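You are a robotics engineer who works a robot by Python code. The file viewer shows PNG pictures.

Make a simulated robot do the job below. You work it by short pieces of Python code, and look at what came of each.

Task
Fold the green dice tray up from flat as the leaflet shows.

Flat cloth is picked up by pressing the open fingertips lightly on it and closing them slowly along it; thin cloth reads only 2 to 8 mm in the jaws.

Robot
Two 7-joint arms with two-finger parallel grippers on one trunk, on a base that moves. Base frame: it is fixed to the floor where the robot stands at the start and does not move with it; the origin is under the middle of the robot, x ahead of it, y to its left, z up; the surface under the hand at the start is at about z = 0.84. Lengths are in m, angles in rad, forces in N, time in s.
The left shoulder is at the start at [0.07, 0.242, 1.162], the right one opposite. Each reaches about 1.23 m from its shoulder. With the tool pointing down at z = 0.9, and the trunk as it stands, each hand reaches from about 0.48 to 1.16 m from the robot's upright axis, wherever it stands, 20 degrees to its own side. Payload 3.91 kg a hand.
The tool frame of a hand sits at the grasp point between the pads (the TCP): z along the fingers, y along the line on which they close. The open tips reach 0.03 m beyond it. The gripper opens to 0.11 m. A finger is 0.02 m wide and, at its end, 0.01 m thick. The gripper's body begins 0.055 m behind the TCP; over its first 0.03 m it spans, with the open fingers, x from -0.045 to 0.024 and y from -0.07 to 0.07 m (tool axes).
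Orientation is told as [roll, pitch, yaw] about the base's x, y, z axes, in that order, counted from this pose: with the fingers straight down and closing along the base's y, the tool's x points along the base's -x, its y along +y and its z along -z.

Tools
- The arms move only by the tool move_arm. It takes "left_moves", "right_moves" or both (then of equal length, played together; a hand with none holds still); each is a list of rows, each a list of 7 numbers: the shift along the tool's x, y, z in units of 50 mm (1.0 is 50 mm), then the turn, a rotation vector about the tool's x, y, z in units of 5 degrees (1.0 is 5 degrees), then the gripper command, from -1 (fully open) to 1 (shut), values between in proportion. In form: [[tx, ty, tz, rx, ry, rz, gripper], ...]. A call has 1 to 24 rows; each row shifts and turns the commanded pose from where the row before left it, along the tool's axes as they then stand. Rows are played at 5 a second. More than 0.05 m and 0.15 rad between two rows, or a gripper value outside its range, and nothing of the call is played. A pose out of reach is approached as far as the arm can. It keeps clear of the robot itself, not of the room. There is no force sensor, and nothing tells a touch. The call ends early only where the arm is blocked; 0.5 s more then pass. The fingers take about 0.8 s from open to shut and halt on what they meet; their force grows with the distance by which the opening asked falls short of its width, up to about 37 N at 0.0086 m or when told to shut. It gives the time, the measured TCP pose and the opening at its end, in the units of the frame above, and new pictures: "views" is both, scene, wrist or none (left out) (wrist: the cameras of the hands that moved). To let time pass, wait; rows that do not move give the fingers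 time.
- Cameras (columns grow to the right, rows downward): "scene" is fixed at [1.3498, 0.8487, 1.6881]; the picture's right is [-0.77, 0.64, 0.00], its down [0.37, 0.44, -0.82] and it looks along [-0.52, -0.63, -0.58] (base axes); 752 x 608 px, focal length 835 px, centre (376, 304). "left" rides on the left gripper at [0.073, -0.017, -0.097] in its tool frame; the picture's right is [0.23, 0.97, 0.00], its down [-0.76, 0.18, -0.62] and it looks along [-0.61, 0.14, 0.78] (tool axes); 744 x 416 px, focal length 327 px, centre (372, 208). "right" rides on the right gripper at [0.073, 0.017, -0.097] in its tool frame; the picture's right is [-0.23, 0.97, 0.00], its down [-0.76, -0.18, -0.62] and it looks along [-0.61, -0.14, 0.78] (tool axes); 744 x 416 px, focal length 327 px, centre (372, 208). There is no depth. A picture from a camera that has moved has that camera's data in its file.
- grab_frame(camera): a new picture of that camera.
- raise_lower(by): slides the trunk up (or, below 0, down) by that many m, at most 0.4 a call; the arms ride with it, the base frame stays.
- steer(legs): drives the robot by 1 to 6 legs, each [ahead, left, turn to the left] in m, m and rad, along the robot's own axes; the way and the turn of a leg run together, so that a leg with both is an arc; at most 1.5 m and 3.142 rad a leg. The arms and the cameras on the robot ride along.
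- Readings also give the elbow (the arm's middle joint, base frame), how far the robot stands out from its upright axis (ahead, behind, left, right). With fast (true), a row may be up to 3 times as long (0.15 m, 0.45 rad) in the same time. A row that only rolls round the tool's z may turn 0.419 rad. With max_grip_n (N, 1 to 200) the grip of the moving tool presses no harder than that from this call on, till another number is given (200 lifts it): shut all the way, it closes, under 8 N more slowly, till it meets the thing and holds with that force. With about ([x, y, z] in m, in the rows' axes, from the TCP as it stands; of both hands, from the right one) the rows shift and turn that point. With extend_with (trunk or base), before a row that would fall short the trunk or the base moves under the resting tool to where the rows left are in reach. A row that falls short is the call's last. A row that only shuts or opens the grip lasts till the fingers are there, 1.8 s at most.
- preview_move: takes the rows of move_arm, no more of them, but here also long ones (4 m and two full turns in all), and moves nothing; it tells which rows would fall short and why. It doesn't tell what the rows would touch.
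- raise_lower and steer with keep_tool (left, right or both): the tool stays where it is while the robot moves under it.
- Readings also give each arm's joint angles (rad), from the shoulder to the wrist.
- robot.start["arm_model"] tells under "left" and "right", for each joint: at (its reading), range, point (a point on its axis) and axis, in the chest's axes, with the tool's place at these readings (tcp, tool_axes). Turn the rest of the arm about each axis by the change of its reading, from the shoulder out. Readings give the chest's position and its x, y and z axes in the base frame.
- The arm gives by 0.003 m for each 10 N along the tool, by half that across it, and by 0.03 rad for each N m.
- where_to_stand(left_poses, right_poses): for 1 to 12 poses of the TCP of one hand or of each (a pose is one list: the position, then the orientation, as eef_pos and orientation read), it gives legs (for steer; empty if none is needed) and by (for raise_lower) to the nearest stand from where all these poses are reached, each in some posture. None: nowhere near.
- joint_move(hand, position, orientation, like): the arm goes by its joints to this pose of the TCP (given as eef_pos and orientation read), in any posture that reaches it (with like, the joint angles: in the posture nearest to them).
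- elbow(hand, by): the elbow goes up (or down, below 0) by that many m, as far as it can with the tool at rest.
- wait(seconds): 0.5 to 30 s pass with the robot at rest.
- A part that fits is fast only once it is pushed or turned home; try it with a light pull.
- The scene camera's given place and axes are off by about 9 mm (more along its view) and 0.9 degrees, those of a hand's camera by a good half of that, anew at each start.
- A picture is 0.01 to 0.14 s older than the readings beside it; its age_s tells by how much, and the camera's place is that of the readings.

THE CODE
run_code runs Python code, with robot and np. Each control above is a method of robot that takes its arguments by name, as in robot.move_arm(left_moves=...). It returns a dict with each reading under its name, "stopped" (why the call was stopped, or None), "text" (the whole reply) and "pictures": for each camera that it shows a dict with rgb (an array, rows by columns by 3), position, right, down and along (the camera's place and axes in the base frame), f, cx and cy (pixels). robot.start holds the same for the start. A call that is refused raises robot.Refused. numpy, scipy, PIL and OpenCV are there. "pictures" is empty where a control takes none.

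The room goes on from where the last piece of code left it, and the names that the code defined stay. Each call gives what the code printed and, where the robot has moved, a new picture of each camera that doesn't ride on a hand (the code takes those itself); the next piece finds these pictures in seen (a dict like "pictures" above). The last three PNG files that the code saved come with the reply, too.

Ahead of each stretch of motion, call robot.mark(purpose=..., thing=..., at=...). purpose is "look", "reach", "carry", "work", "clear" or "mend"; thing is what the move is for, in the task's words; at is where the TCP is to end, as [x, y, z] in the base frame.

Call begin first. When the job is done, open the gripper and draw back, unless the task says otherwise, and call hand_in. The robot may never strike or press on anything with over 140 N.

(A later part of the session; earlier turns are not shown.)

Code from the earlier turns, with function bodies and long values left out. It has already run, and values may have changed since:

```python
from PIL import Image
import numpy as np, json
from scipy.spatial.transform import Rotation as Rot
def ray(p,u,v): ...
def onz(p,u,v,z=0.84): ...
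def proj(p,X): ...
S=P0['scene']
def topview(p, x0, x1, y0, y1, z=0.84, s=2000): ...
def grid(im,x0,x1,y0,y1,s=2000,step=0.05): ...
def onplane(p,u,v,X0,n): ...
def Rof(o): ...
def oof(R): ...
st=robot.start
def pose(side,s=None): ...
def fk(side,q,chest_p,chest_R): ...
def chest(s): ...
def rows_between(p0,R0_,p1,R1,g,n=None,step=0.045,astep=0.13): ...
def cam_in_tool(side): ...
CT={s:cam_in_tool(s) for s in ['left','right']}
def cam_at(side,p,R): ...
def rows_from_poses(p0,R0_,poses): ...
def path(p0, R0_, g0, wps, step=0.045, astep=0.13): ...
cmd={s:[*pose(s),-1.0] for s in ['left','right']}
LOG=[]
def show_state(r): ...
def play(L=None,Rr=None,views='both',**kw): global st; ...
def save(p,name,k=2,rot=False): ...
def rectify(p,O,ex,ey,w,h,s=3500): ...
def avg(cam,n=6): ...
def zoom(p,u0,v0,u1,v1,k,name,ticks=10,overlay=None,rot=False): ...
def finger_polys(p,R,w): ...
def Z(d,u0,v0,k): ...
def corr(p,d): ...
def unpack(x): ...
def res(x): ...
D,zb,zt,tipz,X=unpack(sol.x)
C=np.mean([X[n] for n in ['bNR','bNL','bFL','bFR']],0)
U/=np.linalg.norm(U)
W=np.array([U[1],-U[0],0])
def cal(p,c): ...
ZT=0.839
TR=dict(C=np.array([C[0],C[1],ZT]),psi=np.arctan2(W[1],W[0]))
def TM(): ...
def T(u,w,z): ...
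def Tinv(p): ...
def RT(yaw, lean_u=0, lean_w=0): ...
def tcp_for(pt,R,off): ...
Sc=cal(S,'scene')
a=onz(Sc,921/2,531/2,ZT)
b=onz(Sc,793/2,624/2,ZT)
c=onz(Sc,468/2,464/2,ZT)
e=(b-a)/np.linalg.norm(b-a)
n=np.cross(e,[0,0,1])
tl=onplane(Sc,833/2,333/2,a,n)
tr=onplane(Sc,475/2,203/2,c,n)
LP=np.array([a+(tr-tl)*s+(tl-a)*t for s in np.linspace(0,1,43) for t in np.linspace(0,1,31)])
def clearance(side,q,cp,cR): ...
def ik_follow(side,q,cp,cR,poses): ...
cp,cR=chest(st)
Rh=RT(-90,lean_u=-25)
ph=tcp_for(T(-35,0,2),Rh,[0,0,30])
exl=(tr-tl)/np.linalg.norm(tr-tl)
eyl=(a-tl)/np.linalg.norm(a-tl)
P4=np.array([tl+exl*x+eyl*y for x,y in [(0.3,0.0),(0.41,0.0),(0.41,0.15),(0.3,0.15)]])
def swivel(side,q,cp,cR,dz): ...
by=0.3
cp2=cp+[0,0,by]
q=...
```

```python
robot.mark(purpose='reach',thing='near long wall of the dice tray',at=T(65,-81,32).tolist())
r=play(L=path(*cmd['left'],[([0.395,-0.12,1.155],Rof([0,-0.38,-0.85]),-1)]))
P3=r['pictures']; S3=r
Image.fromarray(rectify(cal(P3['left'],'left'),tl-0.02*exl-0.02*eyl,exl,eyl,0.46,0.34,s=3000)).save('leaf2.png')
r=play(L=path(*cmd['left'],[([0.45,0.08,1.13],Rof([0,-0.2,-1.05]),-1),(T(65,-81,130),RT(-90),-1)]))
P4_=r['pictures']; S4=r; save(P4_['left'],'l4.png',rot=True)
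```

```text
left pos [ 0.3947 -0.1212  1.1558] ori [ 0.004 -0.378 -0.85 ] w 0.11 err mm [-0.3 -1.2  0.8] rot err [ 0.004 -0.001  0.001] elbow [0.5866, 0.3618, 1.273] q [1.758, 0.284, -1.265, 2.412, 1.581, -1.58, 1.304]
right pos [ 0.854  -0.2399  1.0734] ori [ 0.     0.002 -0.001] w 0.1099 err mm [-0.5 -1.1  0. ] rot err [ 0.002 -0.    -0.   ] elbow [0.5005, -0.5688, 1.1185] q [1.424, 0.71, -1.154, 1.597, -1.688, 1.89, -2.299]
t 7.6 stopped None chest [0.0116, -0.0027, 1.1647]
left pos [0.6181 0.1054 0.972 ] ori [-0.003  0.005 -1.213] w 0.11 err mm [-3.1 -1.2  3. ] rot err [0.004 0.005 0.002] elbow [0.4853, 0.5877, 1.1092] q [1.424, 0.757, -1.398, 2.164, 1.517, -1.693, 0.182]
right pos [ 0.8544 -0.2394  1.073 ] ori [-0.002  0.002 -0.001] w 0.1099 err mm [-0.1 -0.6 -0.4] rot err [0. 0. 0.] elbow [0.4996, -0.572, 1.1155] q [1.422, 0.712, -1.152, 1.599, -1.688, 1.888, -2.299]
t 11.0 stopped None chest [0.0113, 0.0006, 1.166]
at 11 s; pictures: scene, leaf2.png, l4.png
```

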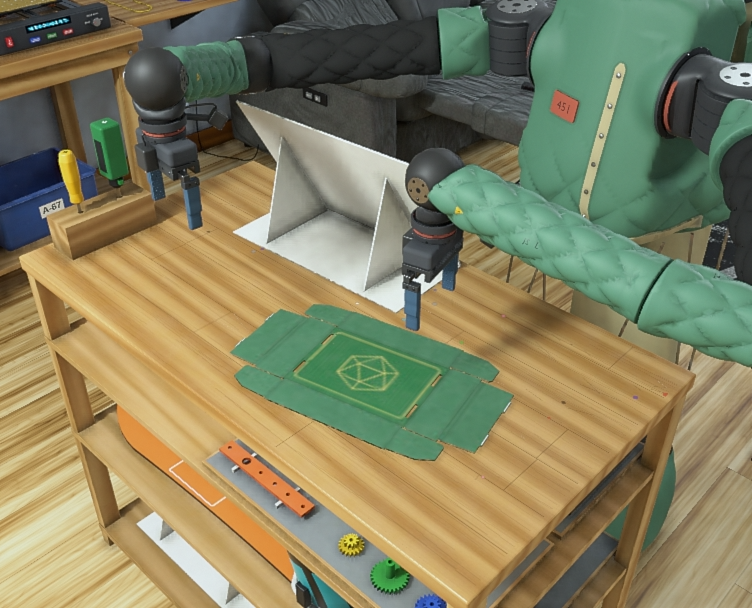

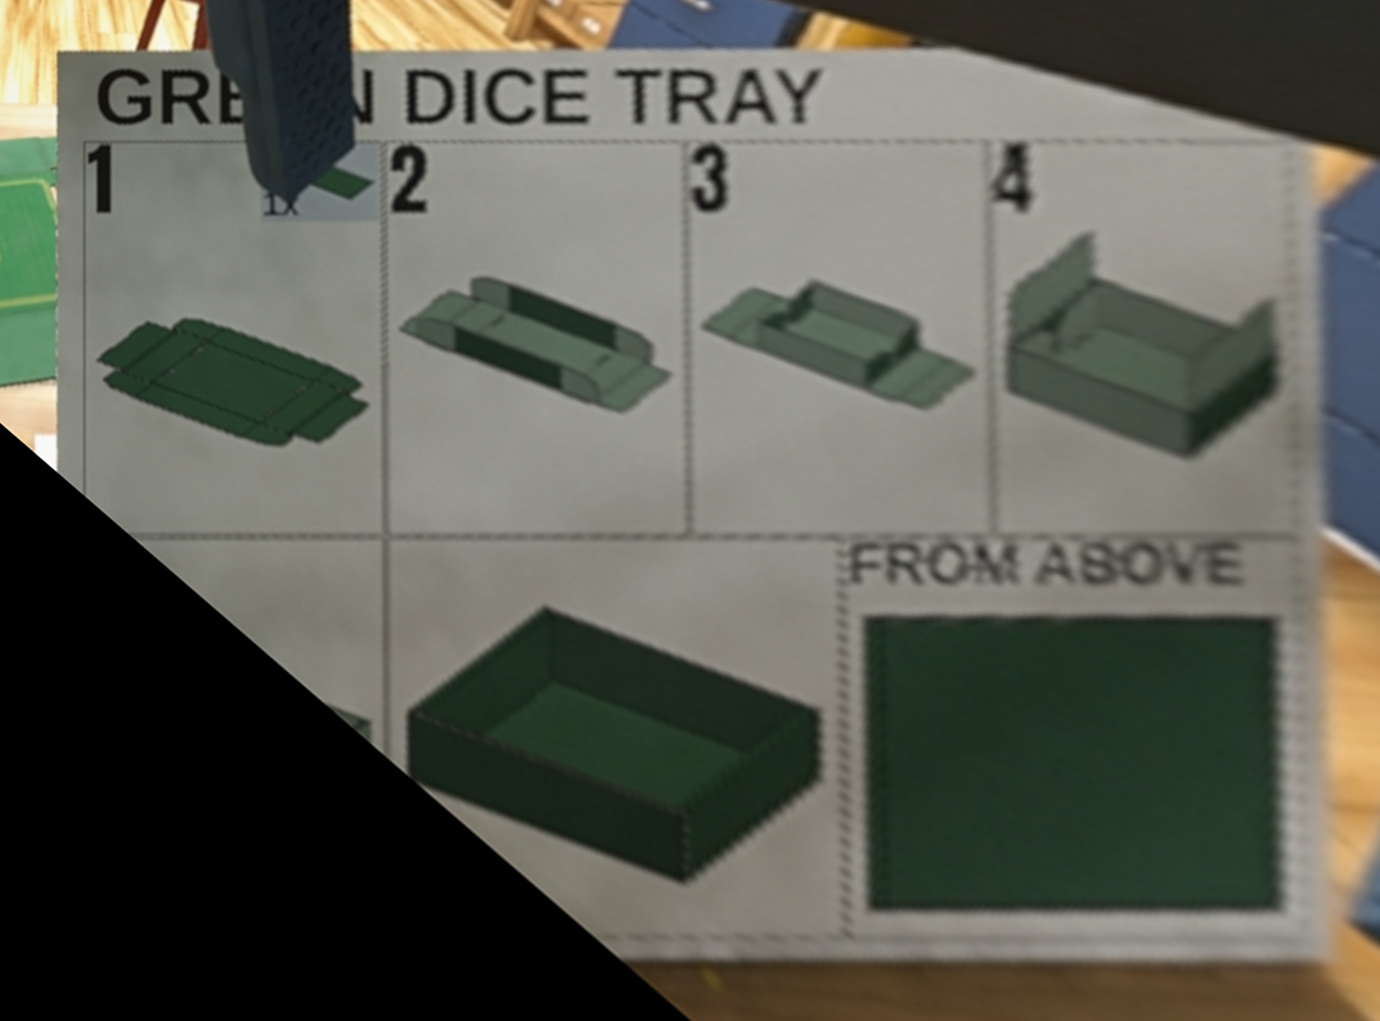

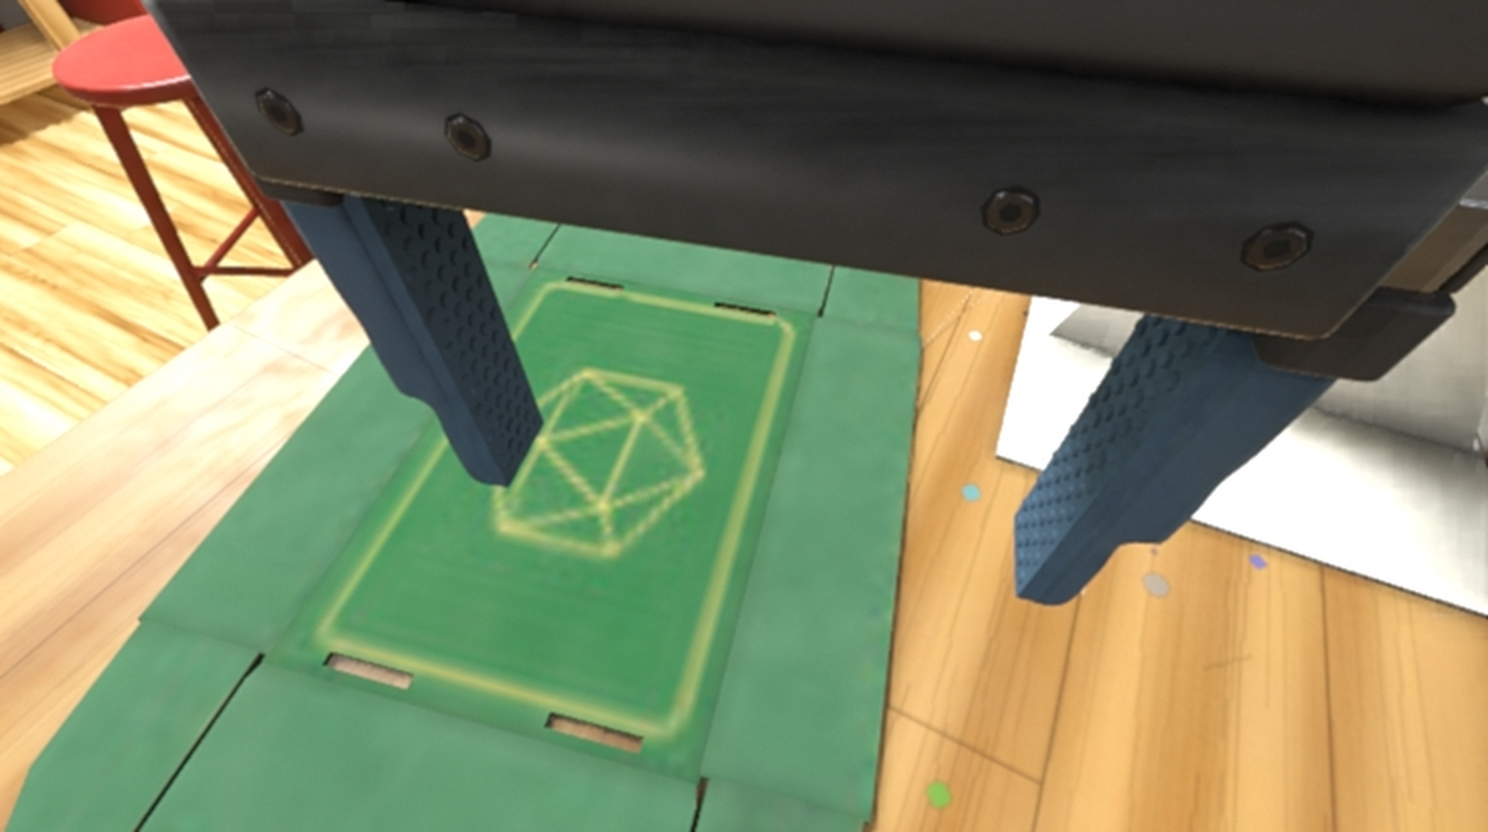

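```python
def tool_from_cam(side,c):
    t,Rc=CT[side]; M=np.stack([c['right'],c['down'],c['along']],1)
    u,_,vt=np.linalg.svd(M@Rc.T); R=u@vt
    return np.array(c['position'])-R@t,R
def now(side):
    c=robot.grab_frame(camera=side)['pictures'][side]; return tool_from_cam(side,c)
for s in ('left','right'):
    p,R=now(s); print(s,p,(p-cmd[s][0])*1000,Rot.from_matrix(R@cmd[s][1].T).as_rotvec())
G=dict(L=107.5,Wd=78.5,H=50.,Lw=105.,E=72.,Ho=54.,Sp=7.,Hi=50.)
def model(wN=0,wF=0,eNL=0,eNR=0,eFL=0,eFR=0,L=(0,0,0),R=(0,0,0),z0=2.0):
    rad=np.radians; P={}
    P['base']=[(G['L'],G['Wd'],z0),(-G['L'],G['Wd'],z0),(-G['L'],-G['Wd'],z0),(G['L'],-G['Wd'],z0)]
    for nm,sw,th,ears in (('N',-1,wN,(eNL,eNR)),('F',1,wF,(eFL,eFR))):
        o=np.array([0,sw*G['Wd'],z0]); d=np.array([0,sw*np.cos(rad(th)),np.sin(rad(th))]); nn=np.array([0,-sw*np.sin(rad(th)),np.cos(rad(th))]); uu=np.array([1.,0,0])
        P['w'+nm]=[o+uu*G['Lw'],o+uu*G['Lw']+d*G['H'],o-uu*G['Lw']+d*G['H'],o-uu*G['Lw']]
        for su,e_,n2 in ((1,ears[0],'L'),(-1,ears[1],'R')):
            ee=su*uu*np.cos(rad(e_))+nn*np.sin(rad(e_)); oo=o+su*uu*G['Lw']
            P['e'+nm+n2]=[oo+ee*x+d*y for x,y in ((0,1),(0,48.5),(47,46),(72,32.5),(72,4),(66,1))]
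    for nm,su,an in (('L',1,L),('R',-1,R)):
        o=np.array([su*G['L'],0,z0]); t=0
        for k,(ln,hw,a_) in enumerate(zip((G['Ho'],G['Sp'],G['Hi']),(76.5,71,70),an)):
            t+=rad(a_); d=np.array([su*np.cos(t),0,np.sin(t)]); ww=np.array([0,hw,0])
            P[nm+str(k)]=[o+ww,o+ww+d*ln,o-ww+d*ln,o-ww]; o=o+d*ln
    return {k:np.array([T(*p) for p in v]) for k,v in P.items()}
def ovl(**kw): return [(v,(255,0,0)) for v in model(**kw).values()]
LA=avg('left'); LA4=LA
zoom(cal(LA,'left'),220,0,744,330,3,'o.png',overlay=ovl())
zoom(cal(LA,'left'),220,0,744,330,3,'o2.png')
```

```text
left [0.6179 0.1075 0.9725] [-3.299   0.974   3.5099] [0.004  0.0035 0.0008]
right [ 0.8538 -0.2408  1.0731] [-0.6526 -1.9566 -0.3356] [-0.0019 -0.0004  0.0004]
at 11 s; pictures: o.png, o2.png
```

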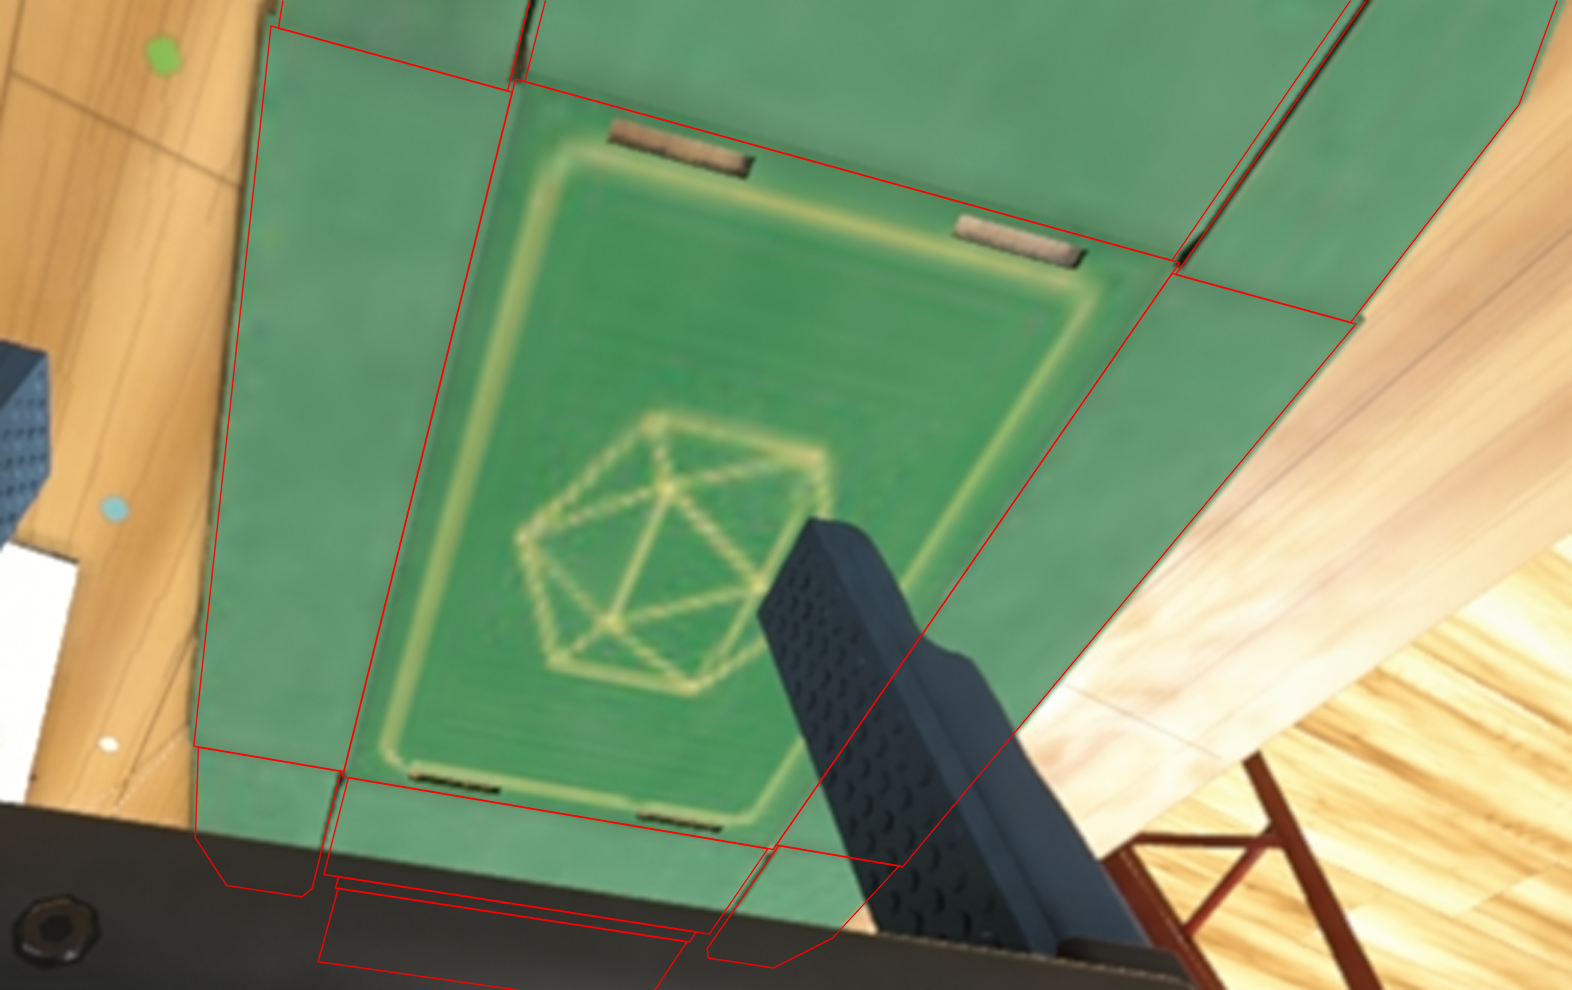

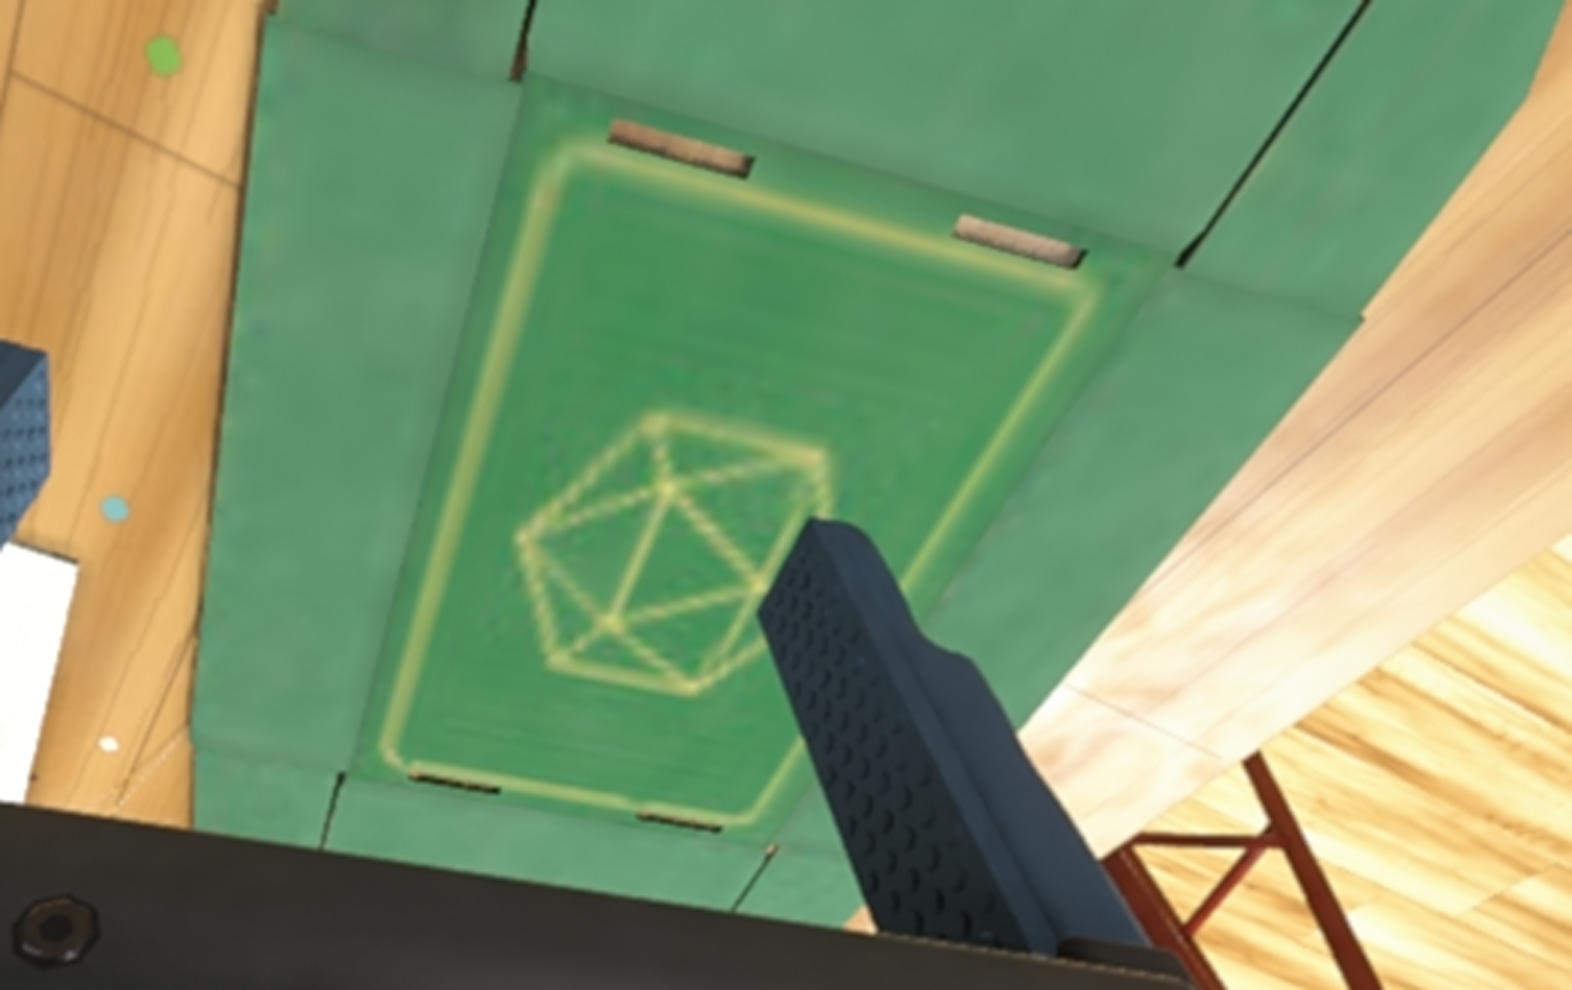

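```python
robot.mark(purpose='reach',thing='floor of the dice tray',at=ph.tolist())
r=robot.raise_lower(by=0.3,keep_tool='both'); st=r; LOG.append(r); show_state(r)
print(clearance('right',st['right_joint angles'],*chest(st)))
dz=1.49-r['right_elbow'][2]
if dz>0.03:
    r=robot.elbow(hand='right',by=float(dz)); st=r; LOG.append(r); show_state(r)
print(r['text'])
print(clearance('right',st['right_joint angles'],*chest(st)))
```

```text
left pos [0.6178 0.1052 0.9721] ori [-0.002  0.005 -1.213] w 0.11 err mm [-3.4 -1.4  3.1] rot err [0.004 0.004 0.002] elbow [0.454, 0.5695, 1.2718] q [1.11, 0.719, -1.621, 1.991, 1.098, -1.4, 0.11]
right pos [ 0.8545 -0.2392  1.0725] ori [-0.002  0.002 -0.001] w 0.1099 err mm [ 0.  -0.4 -0.9] rot err [0. 0. 0.] elbow [0.469, -0.5692, 1.291] q [1.129, 0.712, -1.278, 1.548, -1.908, 1.553, -2.353]
t 16.1 stopped None chest [0.0151, -0.0003, 1.4641]
[0.2017 0.1266 0.2153]
left pos [0.6181 0.1057 0.9715] ori [-0.004  0.005 -1.213] w 0.11 err mm [-3.1 -0.9  2.5] rot err [0.003 0.005 0.002] elbow [0.4488, 0.571, 1.2763] q [1.093, 0.716, -1.621, 1.979, 1.084, -1.393, 0.105]
right pos [ 0.8546 -0.2389  1.0729] ori [-0.002  0.002 -0.001] w 0.1099 err mm [ 0.1 -0.1 -0.5] rot err [0. 0. 0.] elbow [0.5158, -0.5507, 1.492] q [1.646, 0.663, -2.082, 1.541, -1.497, 1.103, -2.293]
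t 18.2 stopped None chest [0.015, 0.0002, 1.4744]
time_s: 18.2
left_eef_pos: [0.6181, 0.1057, 0.9715]
left_orientation: [-0.004, 0.005, -1.213]
left_gripper_width: 0.11
left_joint angles: [1.093, 0.716, -1.621, 1.979, 1.084, -1.393, 0.105]
left_elbow: [0.4488, 0.571, 1.2763]
right_eef_pos: [0.8546, -0.2389, 1.0729]
right_orientation: [-0.002, 0.002, -0.001]
right_gripper_width: 0.1099
right_joint angles: [1.646, 0.663, -2.082, 1.541, -1.497, 1.103, -2.293]
right_elbow: [0.5158, -0.5507, 1.492]
trunk travel left (down, up): [-0.912, 0.028]
robot x, y, heading: [-0.0014, 0.0003, -0.003]
stands out: [0.922, 0.27, 0.649, 0.649]
chest position: [0.015, 0.0002, 1.4744]
chest axes: [[0.9999, -0.0001, -0.0104], [0.0001, 1.0, -0.0001], [0.0104, 0.0001, 0.9999]]
[0.3491 0.2277 0.2151]
at 18 s; pictures: scene
```

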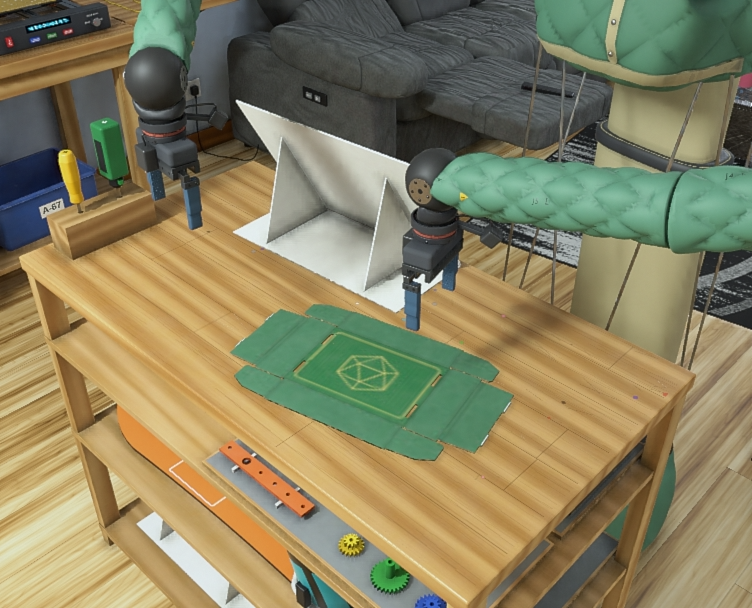

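```python
def resync(side,dp,drot=(0,0,0)):
    cmd[side][0]=cmd[side][0]+np.array(dp)/1000; cmd[side][1]=Rot.from_rotvec(drot).as_matrix()@cmd[side][1]
resync('left',(-3.2,-0.6,3.0),(0.004,0.0045,0.002)); resync('right',(-0.2,-0.7,-0.5))
def gw(mm): return float(np.clip(1-2*mm/110,-1,1))
Rh=RT(-90,lean_u=-25)
def hold_r(z): return tcp_for(T(-45,0,z),Rh,[-10,0,30])
RN=RT(-90,lean_w=-2.5)
def near_p(w,z,R=RN,u=60,half=55): return tcp_for(T(u,w,z),R,[0,-half,30])
pR=path(*cmd['right'],[(hold_r(25),Rh,gw(60))],step=0.035)
pL=path(*cmd['left'],[(near_p(-137,20),RN,-1,len(pR))])
print(len(pR))
Q=ik_follow('right',st['right_joint angles'],*chest(st),pR); print(np.min([clearance('right',q,*chest(st)) for q in Q],0),Q[-1])
pv=robot.preview_move(left_moves=rows_from_poses(*cmd['left'][:2],pL),right_moves=rows_from_poses(*cmd['right'][:2],pR)); print(pv['text'])
if 'every row is in reach' in pv['text'] and 'short' not in pv['text']:
    k=7
    r=play(L=pL[:k],Rr=pR[:k]); P5=r['pictures']; S5=r
    cl=clearance('right',st['right_joint angles'],*chest(st)); print(cl,clearance('right',Q[k-1],*chest(st)))
    save(P5['right'],'r5.png',rot=True)
```

```text
10
[0.1769 0.0849 0.1678] [ 1.3359  0.3916 -2.0309  1.4583 -1.311   0.7332 -1.0469]
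every row is in reach
left pos [0.6205 0.1025 0.9155] ori [ 0.026 -0.001 -1.213] w 0.11 err mm [ 0.6 -0.  -0.1] rot err [-0.004  0.003  0.002] elbow [0.448, 0.5581, 1.2418] q [1.04, 0.691, -1.641, 1.923, 0.998, -1.344, 0.105]
right pos [ 0.7696 -0.0531  0.9511] ori [ 0.061  0.31  -0.829] w 0.075 err mm [-2.3 -1.   2.4] rot err [ 0.001 -0.001  0.005] elbow [0.553, -0.4718, 1.3945] q [1.45, 0.496, -2.033, 1.534, -1.342, 0.904, -1.398]
t 20.6 stopped None chest [0.0139, 0.0008, 1.4667]
[0.232  0.1308 0.1749] [0.2181 0.1248 0.1875]
at 21 s; pictures: scene, r5.png
```

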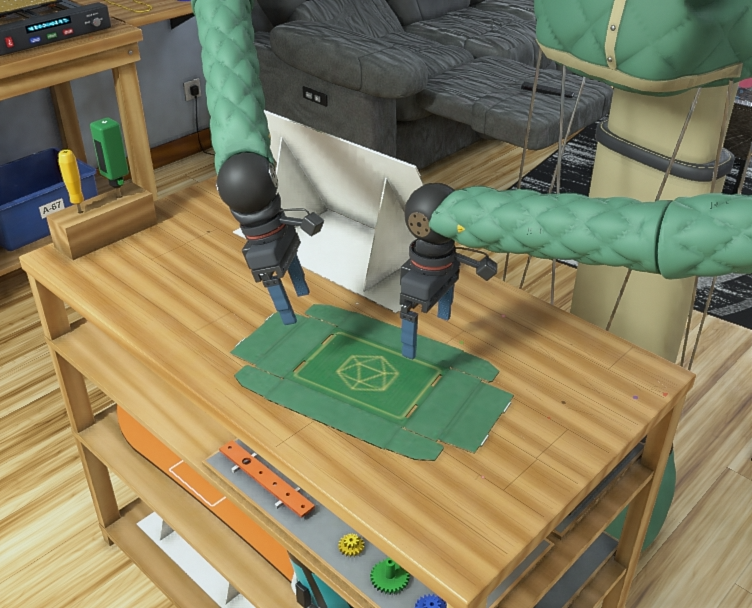

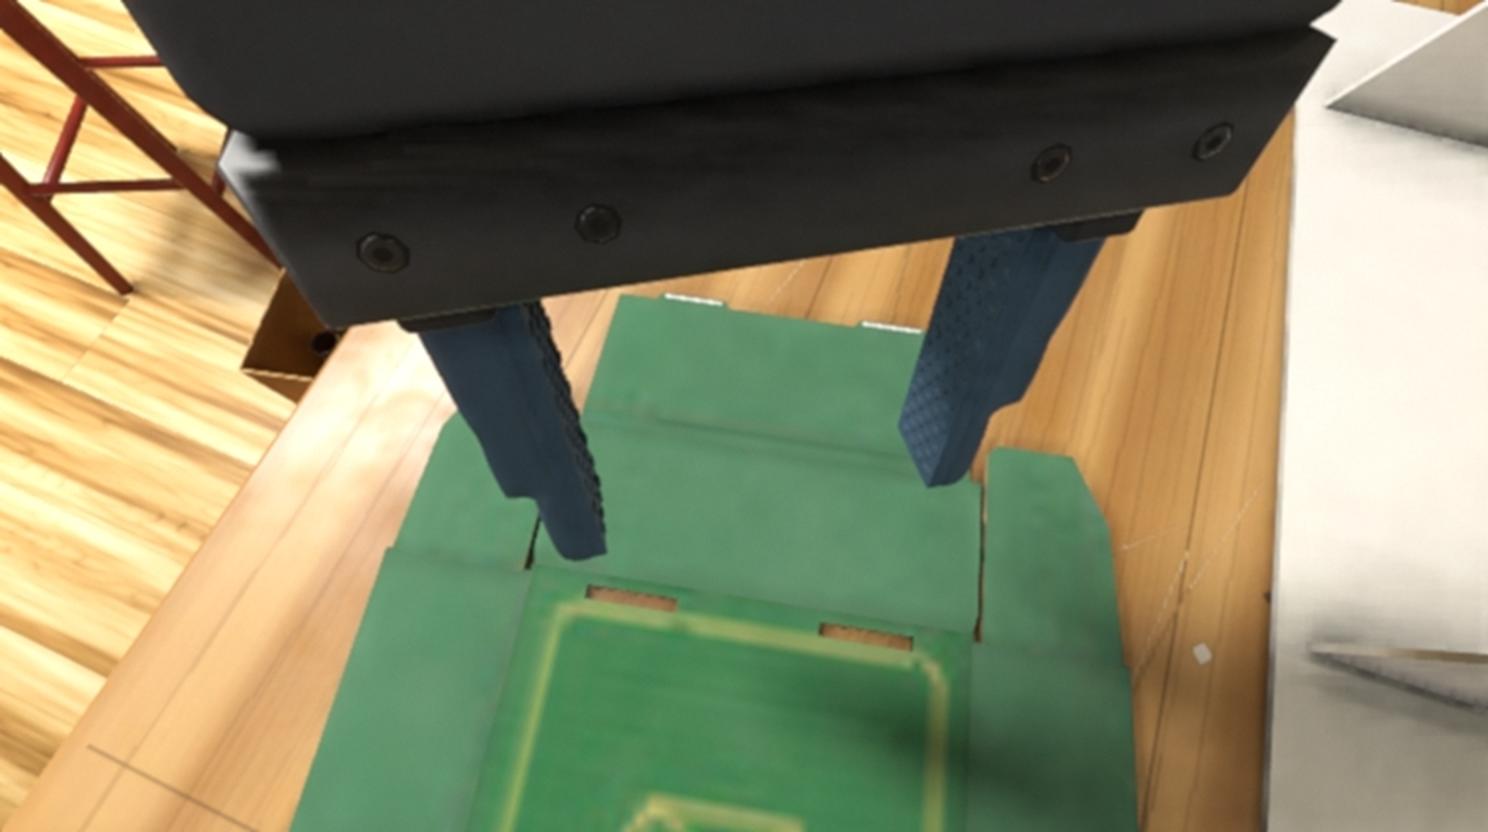

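```python
pR2=pR[7:]+[(hold_r(12),Rh,gw(60))]; pL2=pL[7:]+[(near_p(-137,10),RN,-1)]
r=play(L=pL2,Rr=pR2); P6=r['pictures']; S6=r
print(clearance('right',st['right_joint angles'],*chest(st)))
def tipinfo(side,s=None,p=None,R=None,w=None):
    s=s or st
    if p is None: p,R=pose(side,s)
    w=(s[side+'_gripper_width']*1000 if w is None else w)/2
    out={}
    for sg in (-1,1):
        out[sg]=np.array([Tinv(p+R@np.array([x,sg*y,30])/1000) for x in (-10,10) for y in (w,w+10)])
    print(side,'  '.join(f"f{sg}: pad {out[sg][[0,2]].mean(0).round(1)} lowest {out[sg][:,2].min():.1f}" for sg in (-1,1)))
tipinfo('left'); tipinfo('right')
zoom(cal(P6['left'],'left'),100,0,644,330,2.8,'o.png',overlay=ovl(),rot=True)
zoom(cal(P6['right'],'right'),100,0,644,330,2.8,'o2.png',overlay=ovl(),rot=True)
```

```text
left pos [0.6229 0.1013 0.8821] ori [ 0.043 -0.003 -1.212] w 0.11 err mm [2.2 0.3 0.7] rot err [-0.003 -0.     0.003] elbow [0.4477, 0.5487, 1.2285] q [1.016, 0.67, -1.665, 1.876, 0.951, -1.304, 0.106]
right pos [0.7351 0.0273 0.8837] ori [ 0.002  0.441 -1.21 ] w 0.0604 err mm [-1.6 -0.9  1.3] rot err [ 0.005 -0.     0.005] elbow [0.565, -0.4265, 1.3377] q [1.34, 0.405, -2.033, 1.487, -1.335, 0.719, -1.028]
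t 22.0 stopped None chest [0.0138, 0.0009, 1.4672]
[0.1732 0.0769 0.1588]
left f-1: pad [  59.2 -134.9   10.8] lowest 10.3  f1: pad [ 59.6 -25.   15.5] lowest 15.5
right f-1: pad [-36.3 -32.   17.5] lowest 13.2  f1: pad [-36.   28.4  17.6] lowest 13.4
at 22 s; pictures: scene, o.png, o2.png
```

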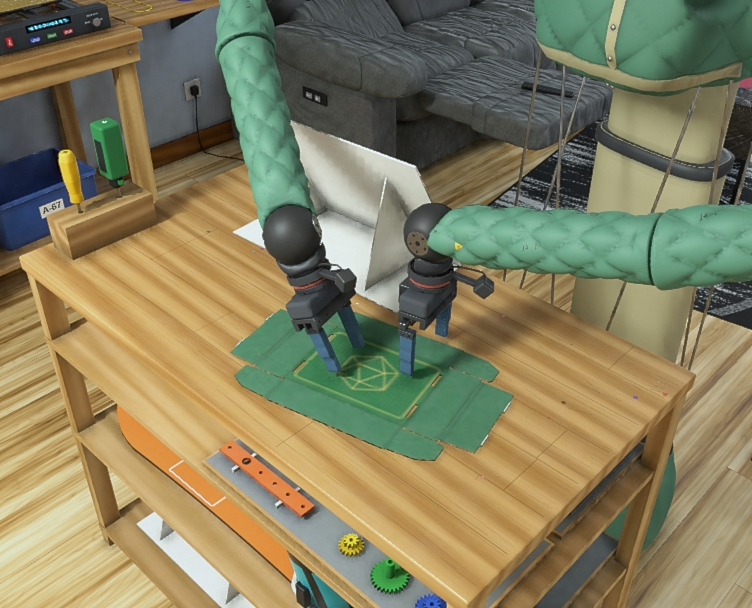

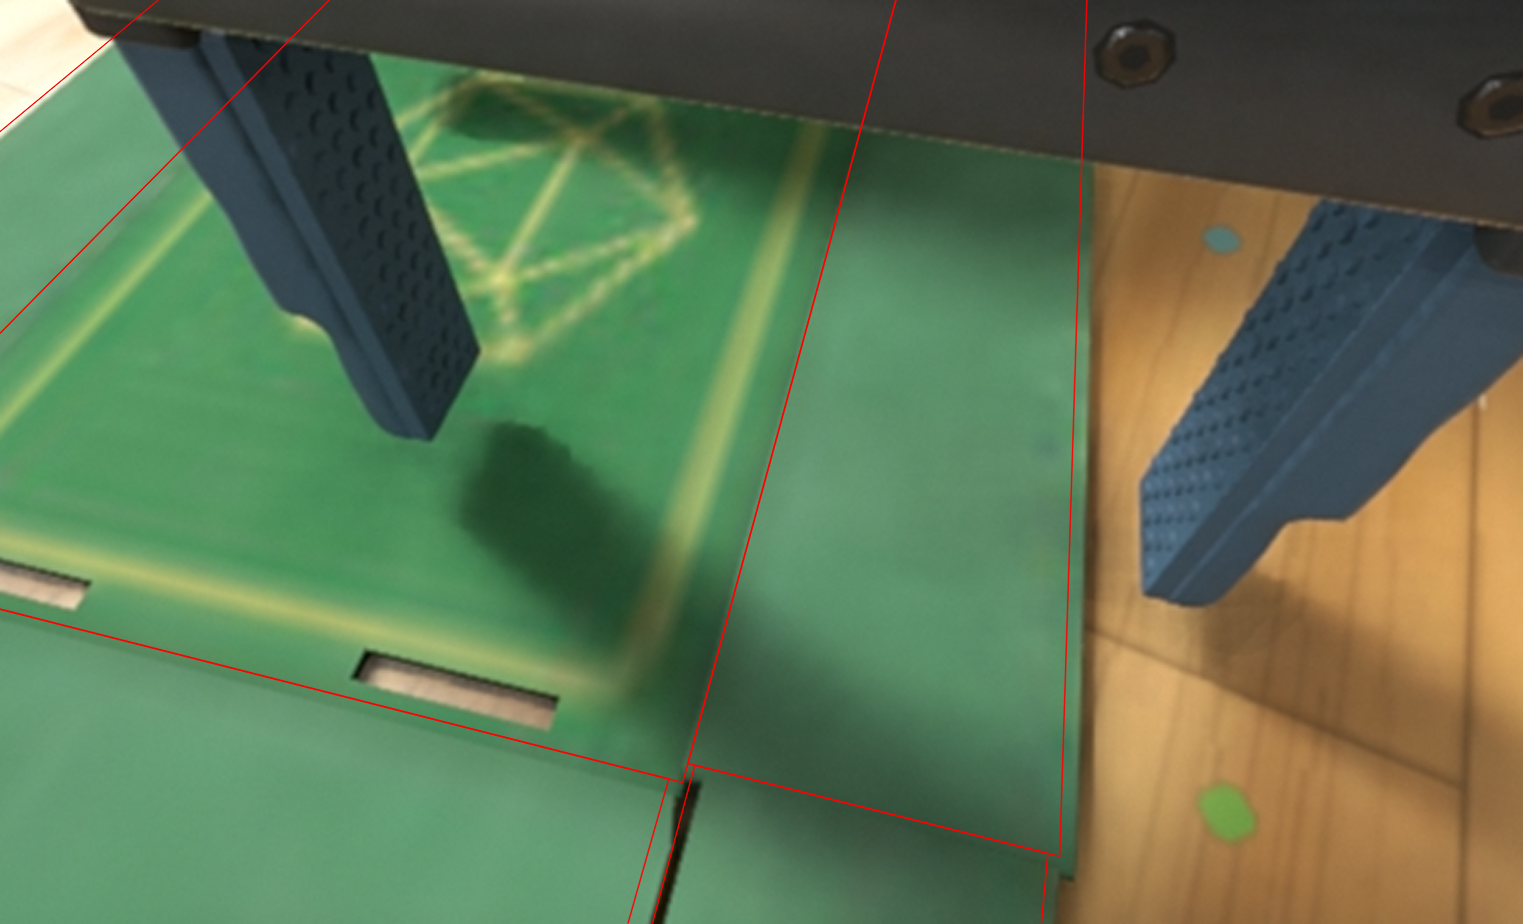

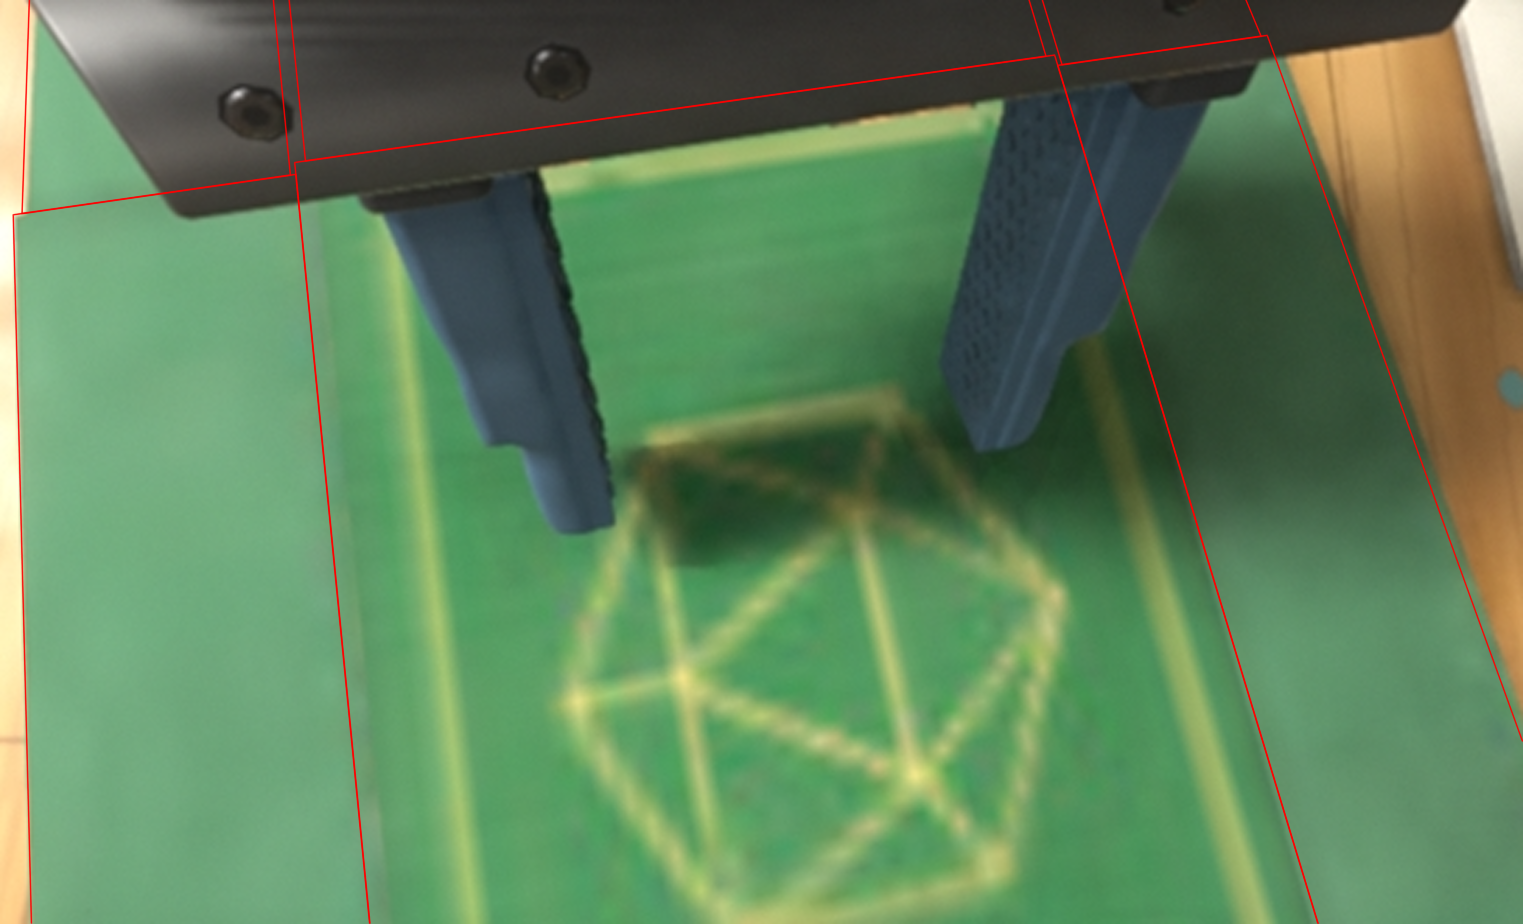

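```python
robot.mark(purpose='work',thing='near long wall of the dice tray',at=near_p(-137,-1).tolist())
r=play(L=[(near_p(-137,5),RN,-1),(near_p(-137,1),RN,-1),(near_p(-137,-1),RN,-1)],Rr=[(hold_r(4),Rh,gw(60)),(hold_r(-1),Rh,gw(60)),(hold_r(-4),Rh,gw(60))]); P7=r['pictures']; S7=r
tipinfo('left'); tipinfo('right')
for s in ('left','right'):
    p,R=now(s); tipinfo(s,p=p,R=R)
zoom(cal(P7['left'],'left'),100,0,644,330,2.8,'o.png',overlay=ovl(),rot=True)
zoom(cal(P7['right'],'right'),100,0,644,330,2.8,'o2.png',overlay=ovl(),rot=True)
```

```text
left pos [0.6214 0.1015 0.8729] ori [ 0.04  -0.002 -1.213] w 0.1095 err mm [0.7 0.5 2.5] rot err [-0.003  0.003  0.002] elbow [0.4479, 0.5459, 1.2263] q [1.004, 0.663, -1.667, 1.857, 0.946, -1.293, 0.099]
right pos [0.7349 0.0275 0.8759] ori [ 0.002  0.442 -1.21 ] w 0.0604 err mm [-1.8 -0.7  9.5] rot err [0.006 0.    0.005] elbow [0.5604, -0.423, 1.3239] q [1.321, 0.398, -2.028, 1.463, -1.33, 0.719, -1.051]
t 22.9 stopped None chest [0.0123, 0.0013, 1.4683]
left f-1: pad [  60.  -136.1    1.7] lowest 1.3  f1: pad [ 60.3 -26.6   6.1] lowest 6.1
right f-1: pad [-36.  -32.1   9.7] lowest 5.4  f1: pad [-35.7  28.3   9.8] lowest 5.6
left f-1: pad [  61.5 -137.     0.7] lowest 0.2  f1: pad [ 61.5 -27.6   5.5] lowest 5.5
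right f-1: pad [-35.1 -33.2   8. ] lowest 3.7  f1: pad [-34.8  27.2   8. ] lowest 3.7
at 23 s; pictures: scene, o.png, o2.png
```

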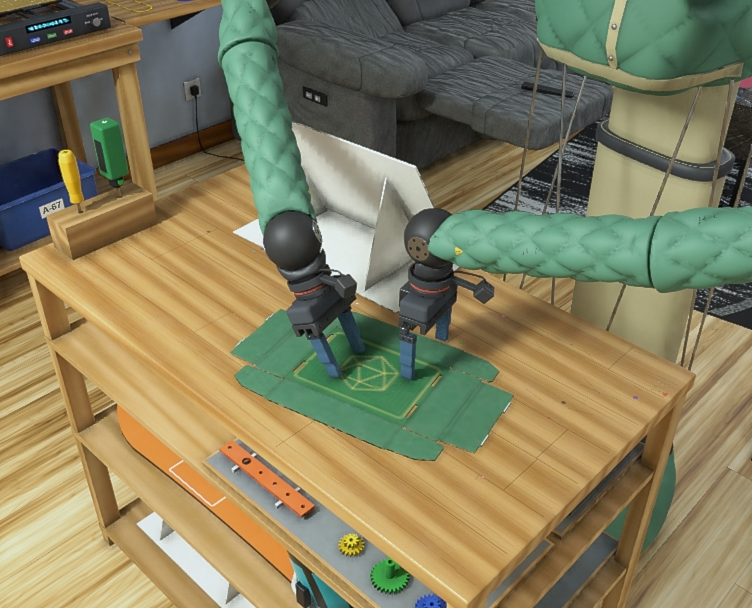

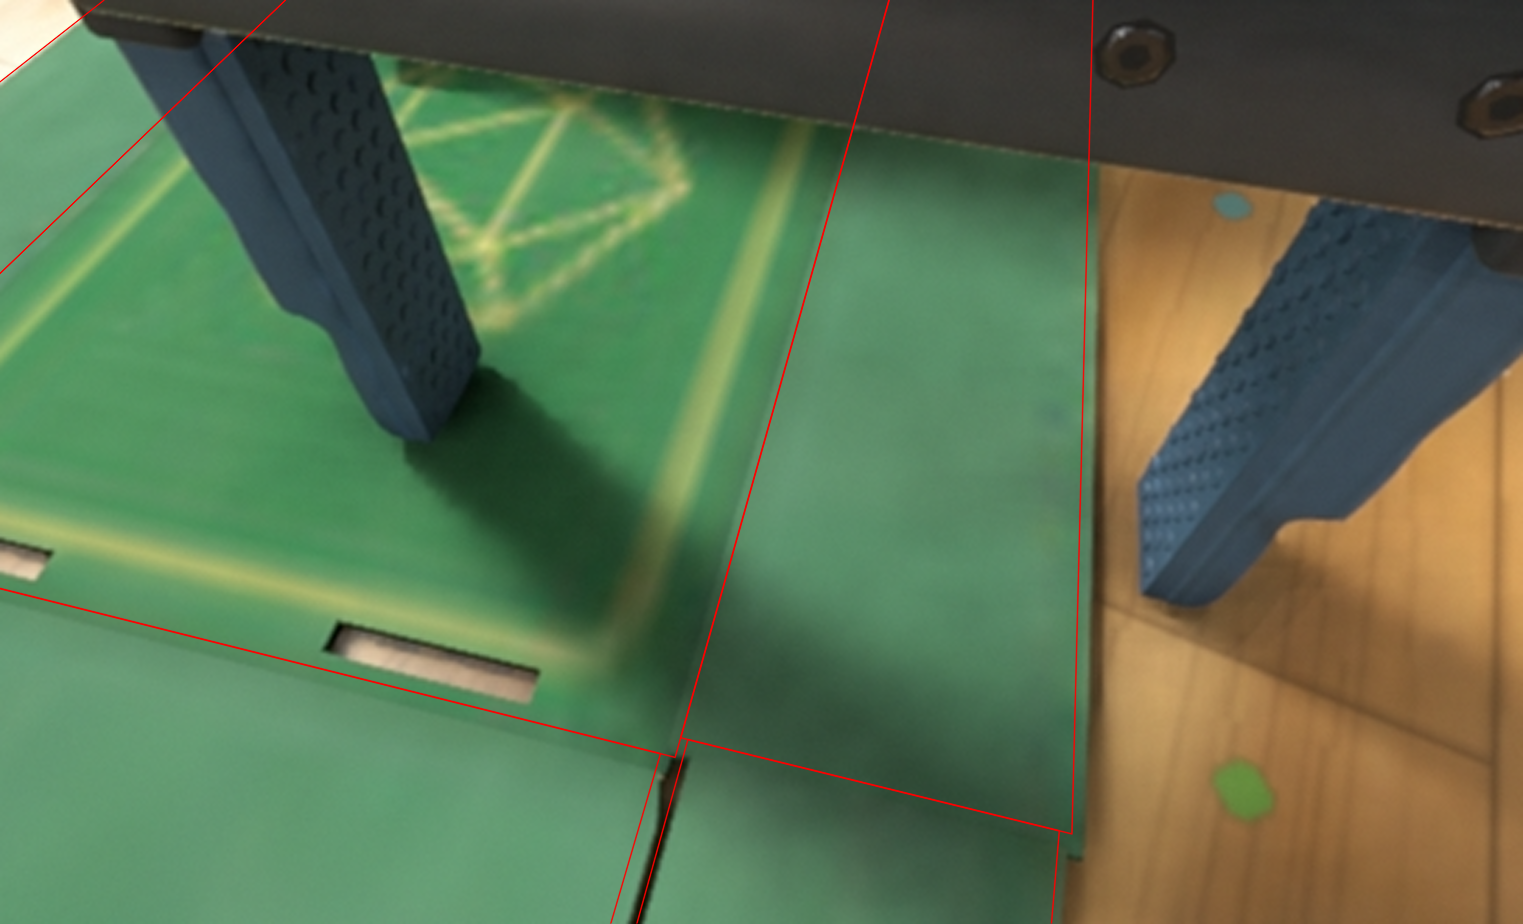

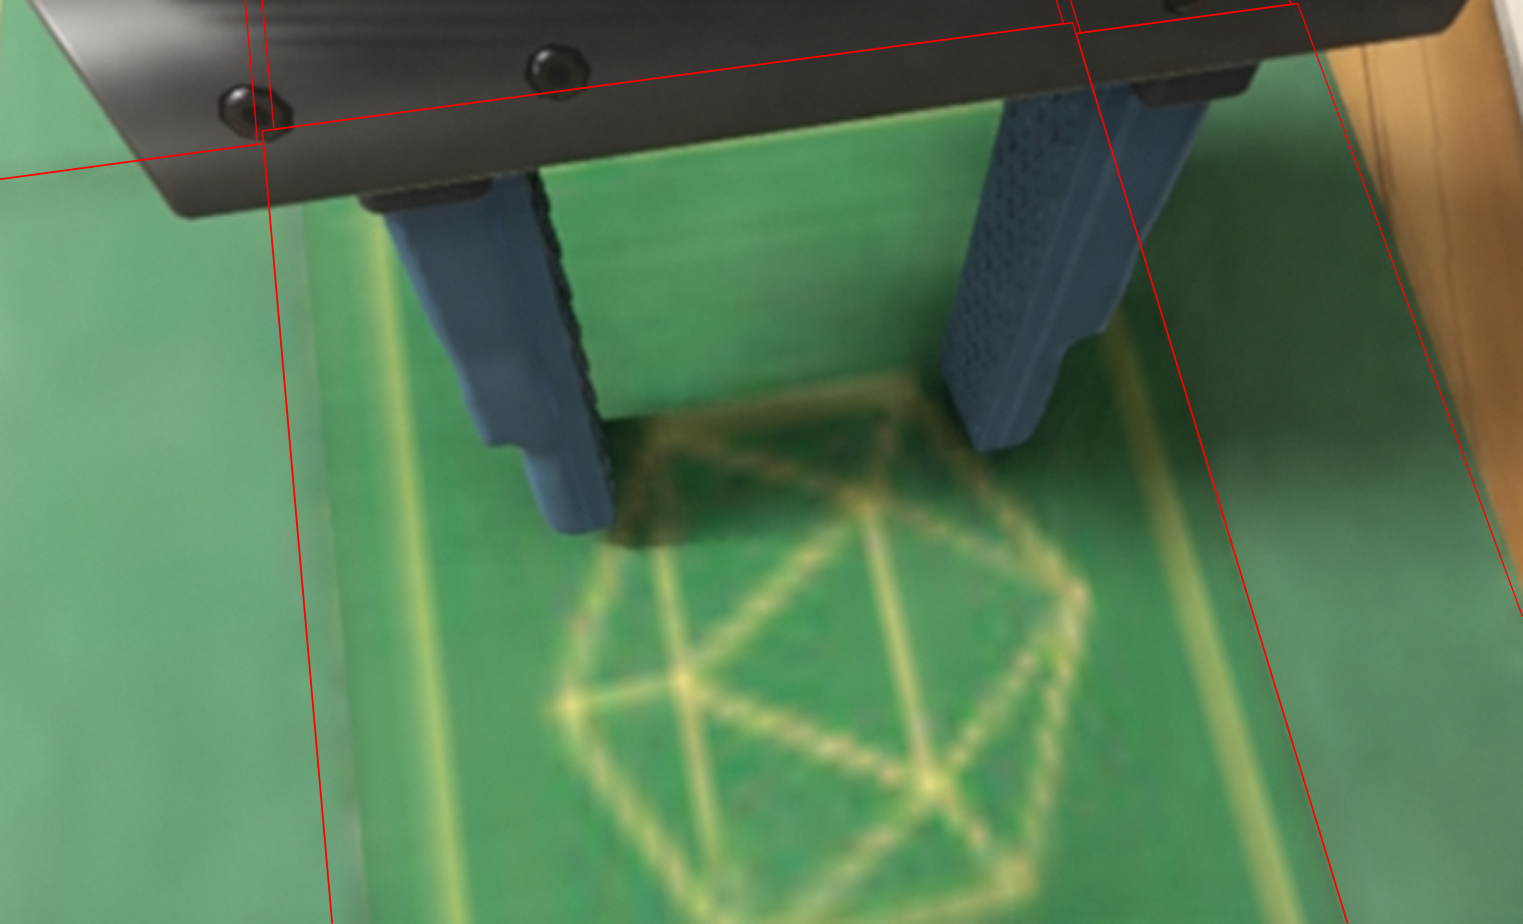

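```python
r=play(L=[(near_p(-137,-0.5),RN,gw(90))]*4,max_grip_n=3); P8=r['pictures']; S8=r
tipinfo('left')
p,R=now('left'); tipinfo('left',p=p,R=R)
zoom(cal(P8['left'],'left'),100,0,644,330,2.8,'o.png',overlay=ovl(),rot=True)
print(r['text'])
```

```text
left pos [0.6181 0.1001 0.8718] ori [ 0.038 -0.003 -1.218] w 0.0896 err mm [-2.6 -0.9  0.9] rot err [-0.005  0.004 -0.003] elbow [0.4452, 0.5478, 1.2226] q [1.002, 0.663, -1.667, 1.859, 0.949, -1.292, 0.093]
right pos [0.7353 0.0273 0.8759] ori [ 0.003  0.444 -1.211] w 0.0603 err mm [-1.4 -0.9  9.5] rot err [0.008 0.    0.003] elbow [0.5596, -0.4201, 1.3237] q [1.319, 0.398, -2.025, 1.461, -1.326, 0.723, -1.054]
t 25.3 stopped None chest [0.012, 0.0022, 1.4677]
left f-1: pad [  60.  -129.8    1.1] lowest 0.7  f1: pad [ 59.8 -40.2   4.5] lowest 4.5
left f-1: pad [  60.7 -128.8    1. ] lowest 0.6  f1: pad [ 60.4 -39.3   4.6] lowest 4.6
time_s: 25.3
left_eef_pos: [0.6181, 0.1001, 0.8718]
left_orientation: [0.038, -0.003, -1.218]
left_gripper_width: 0.0896
left_joint angles: [1.002, 0.663, -1.667, 1.859, 0.949, -1.292, 0.093]
left_elbow: [0.4452, 0.5478, 1.2226]
right_eef_pos: [0.7353, 0.0273, 0.8759]
right_orientation: [0.003, 0.444, -1.211]
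right_gripper_width: 0.0603
right_joint angles: [1.319, 0.398, -2.025, 1.461, -1.326, 0.723, -1.054]
right_elbow: [0.5596, -0.4201, 1.3237]
left joints allow a turn about the tool's z of: [3.491, -4.014]
trunk travel left (down, up): [-0.913, 0.027]
robot x, y, heading: [-0.0014, 0.0003, -0.003]
stands out: [0.835, 0.27, 0.628, 0.518]
chest position: [0.012, 0.0022, 1.4677]
chest axes: [[1.0, 0.0, -0.0081], [0.0, 1.0, -0.0006], [0.0081, 0.0006, 1.0]]
at 25 s; pictures: scene, o.png
```

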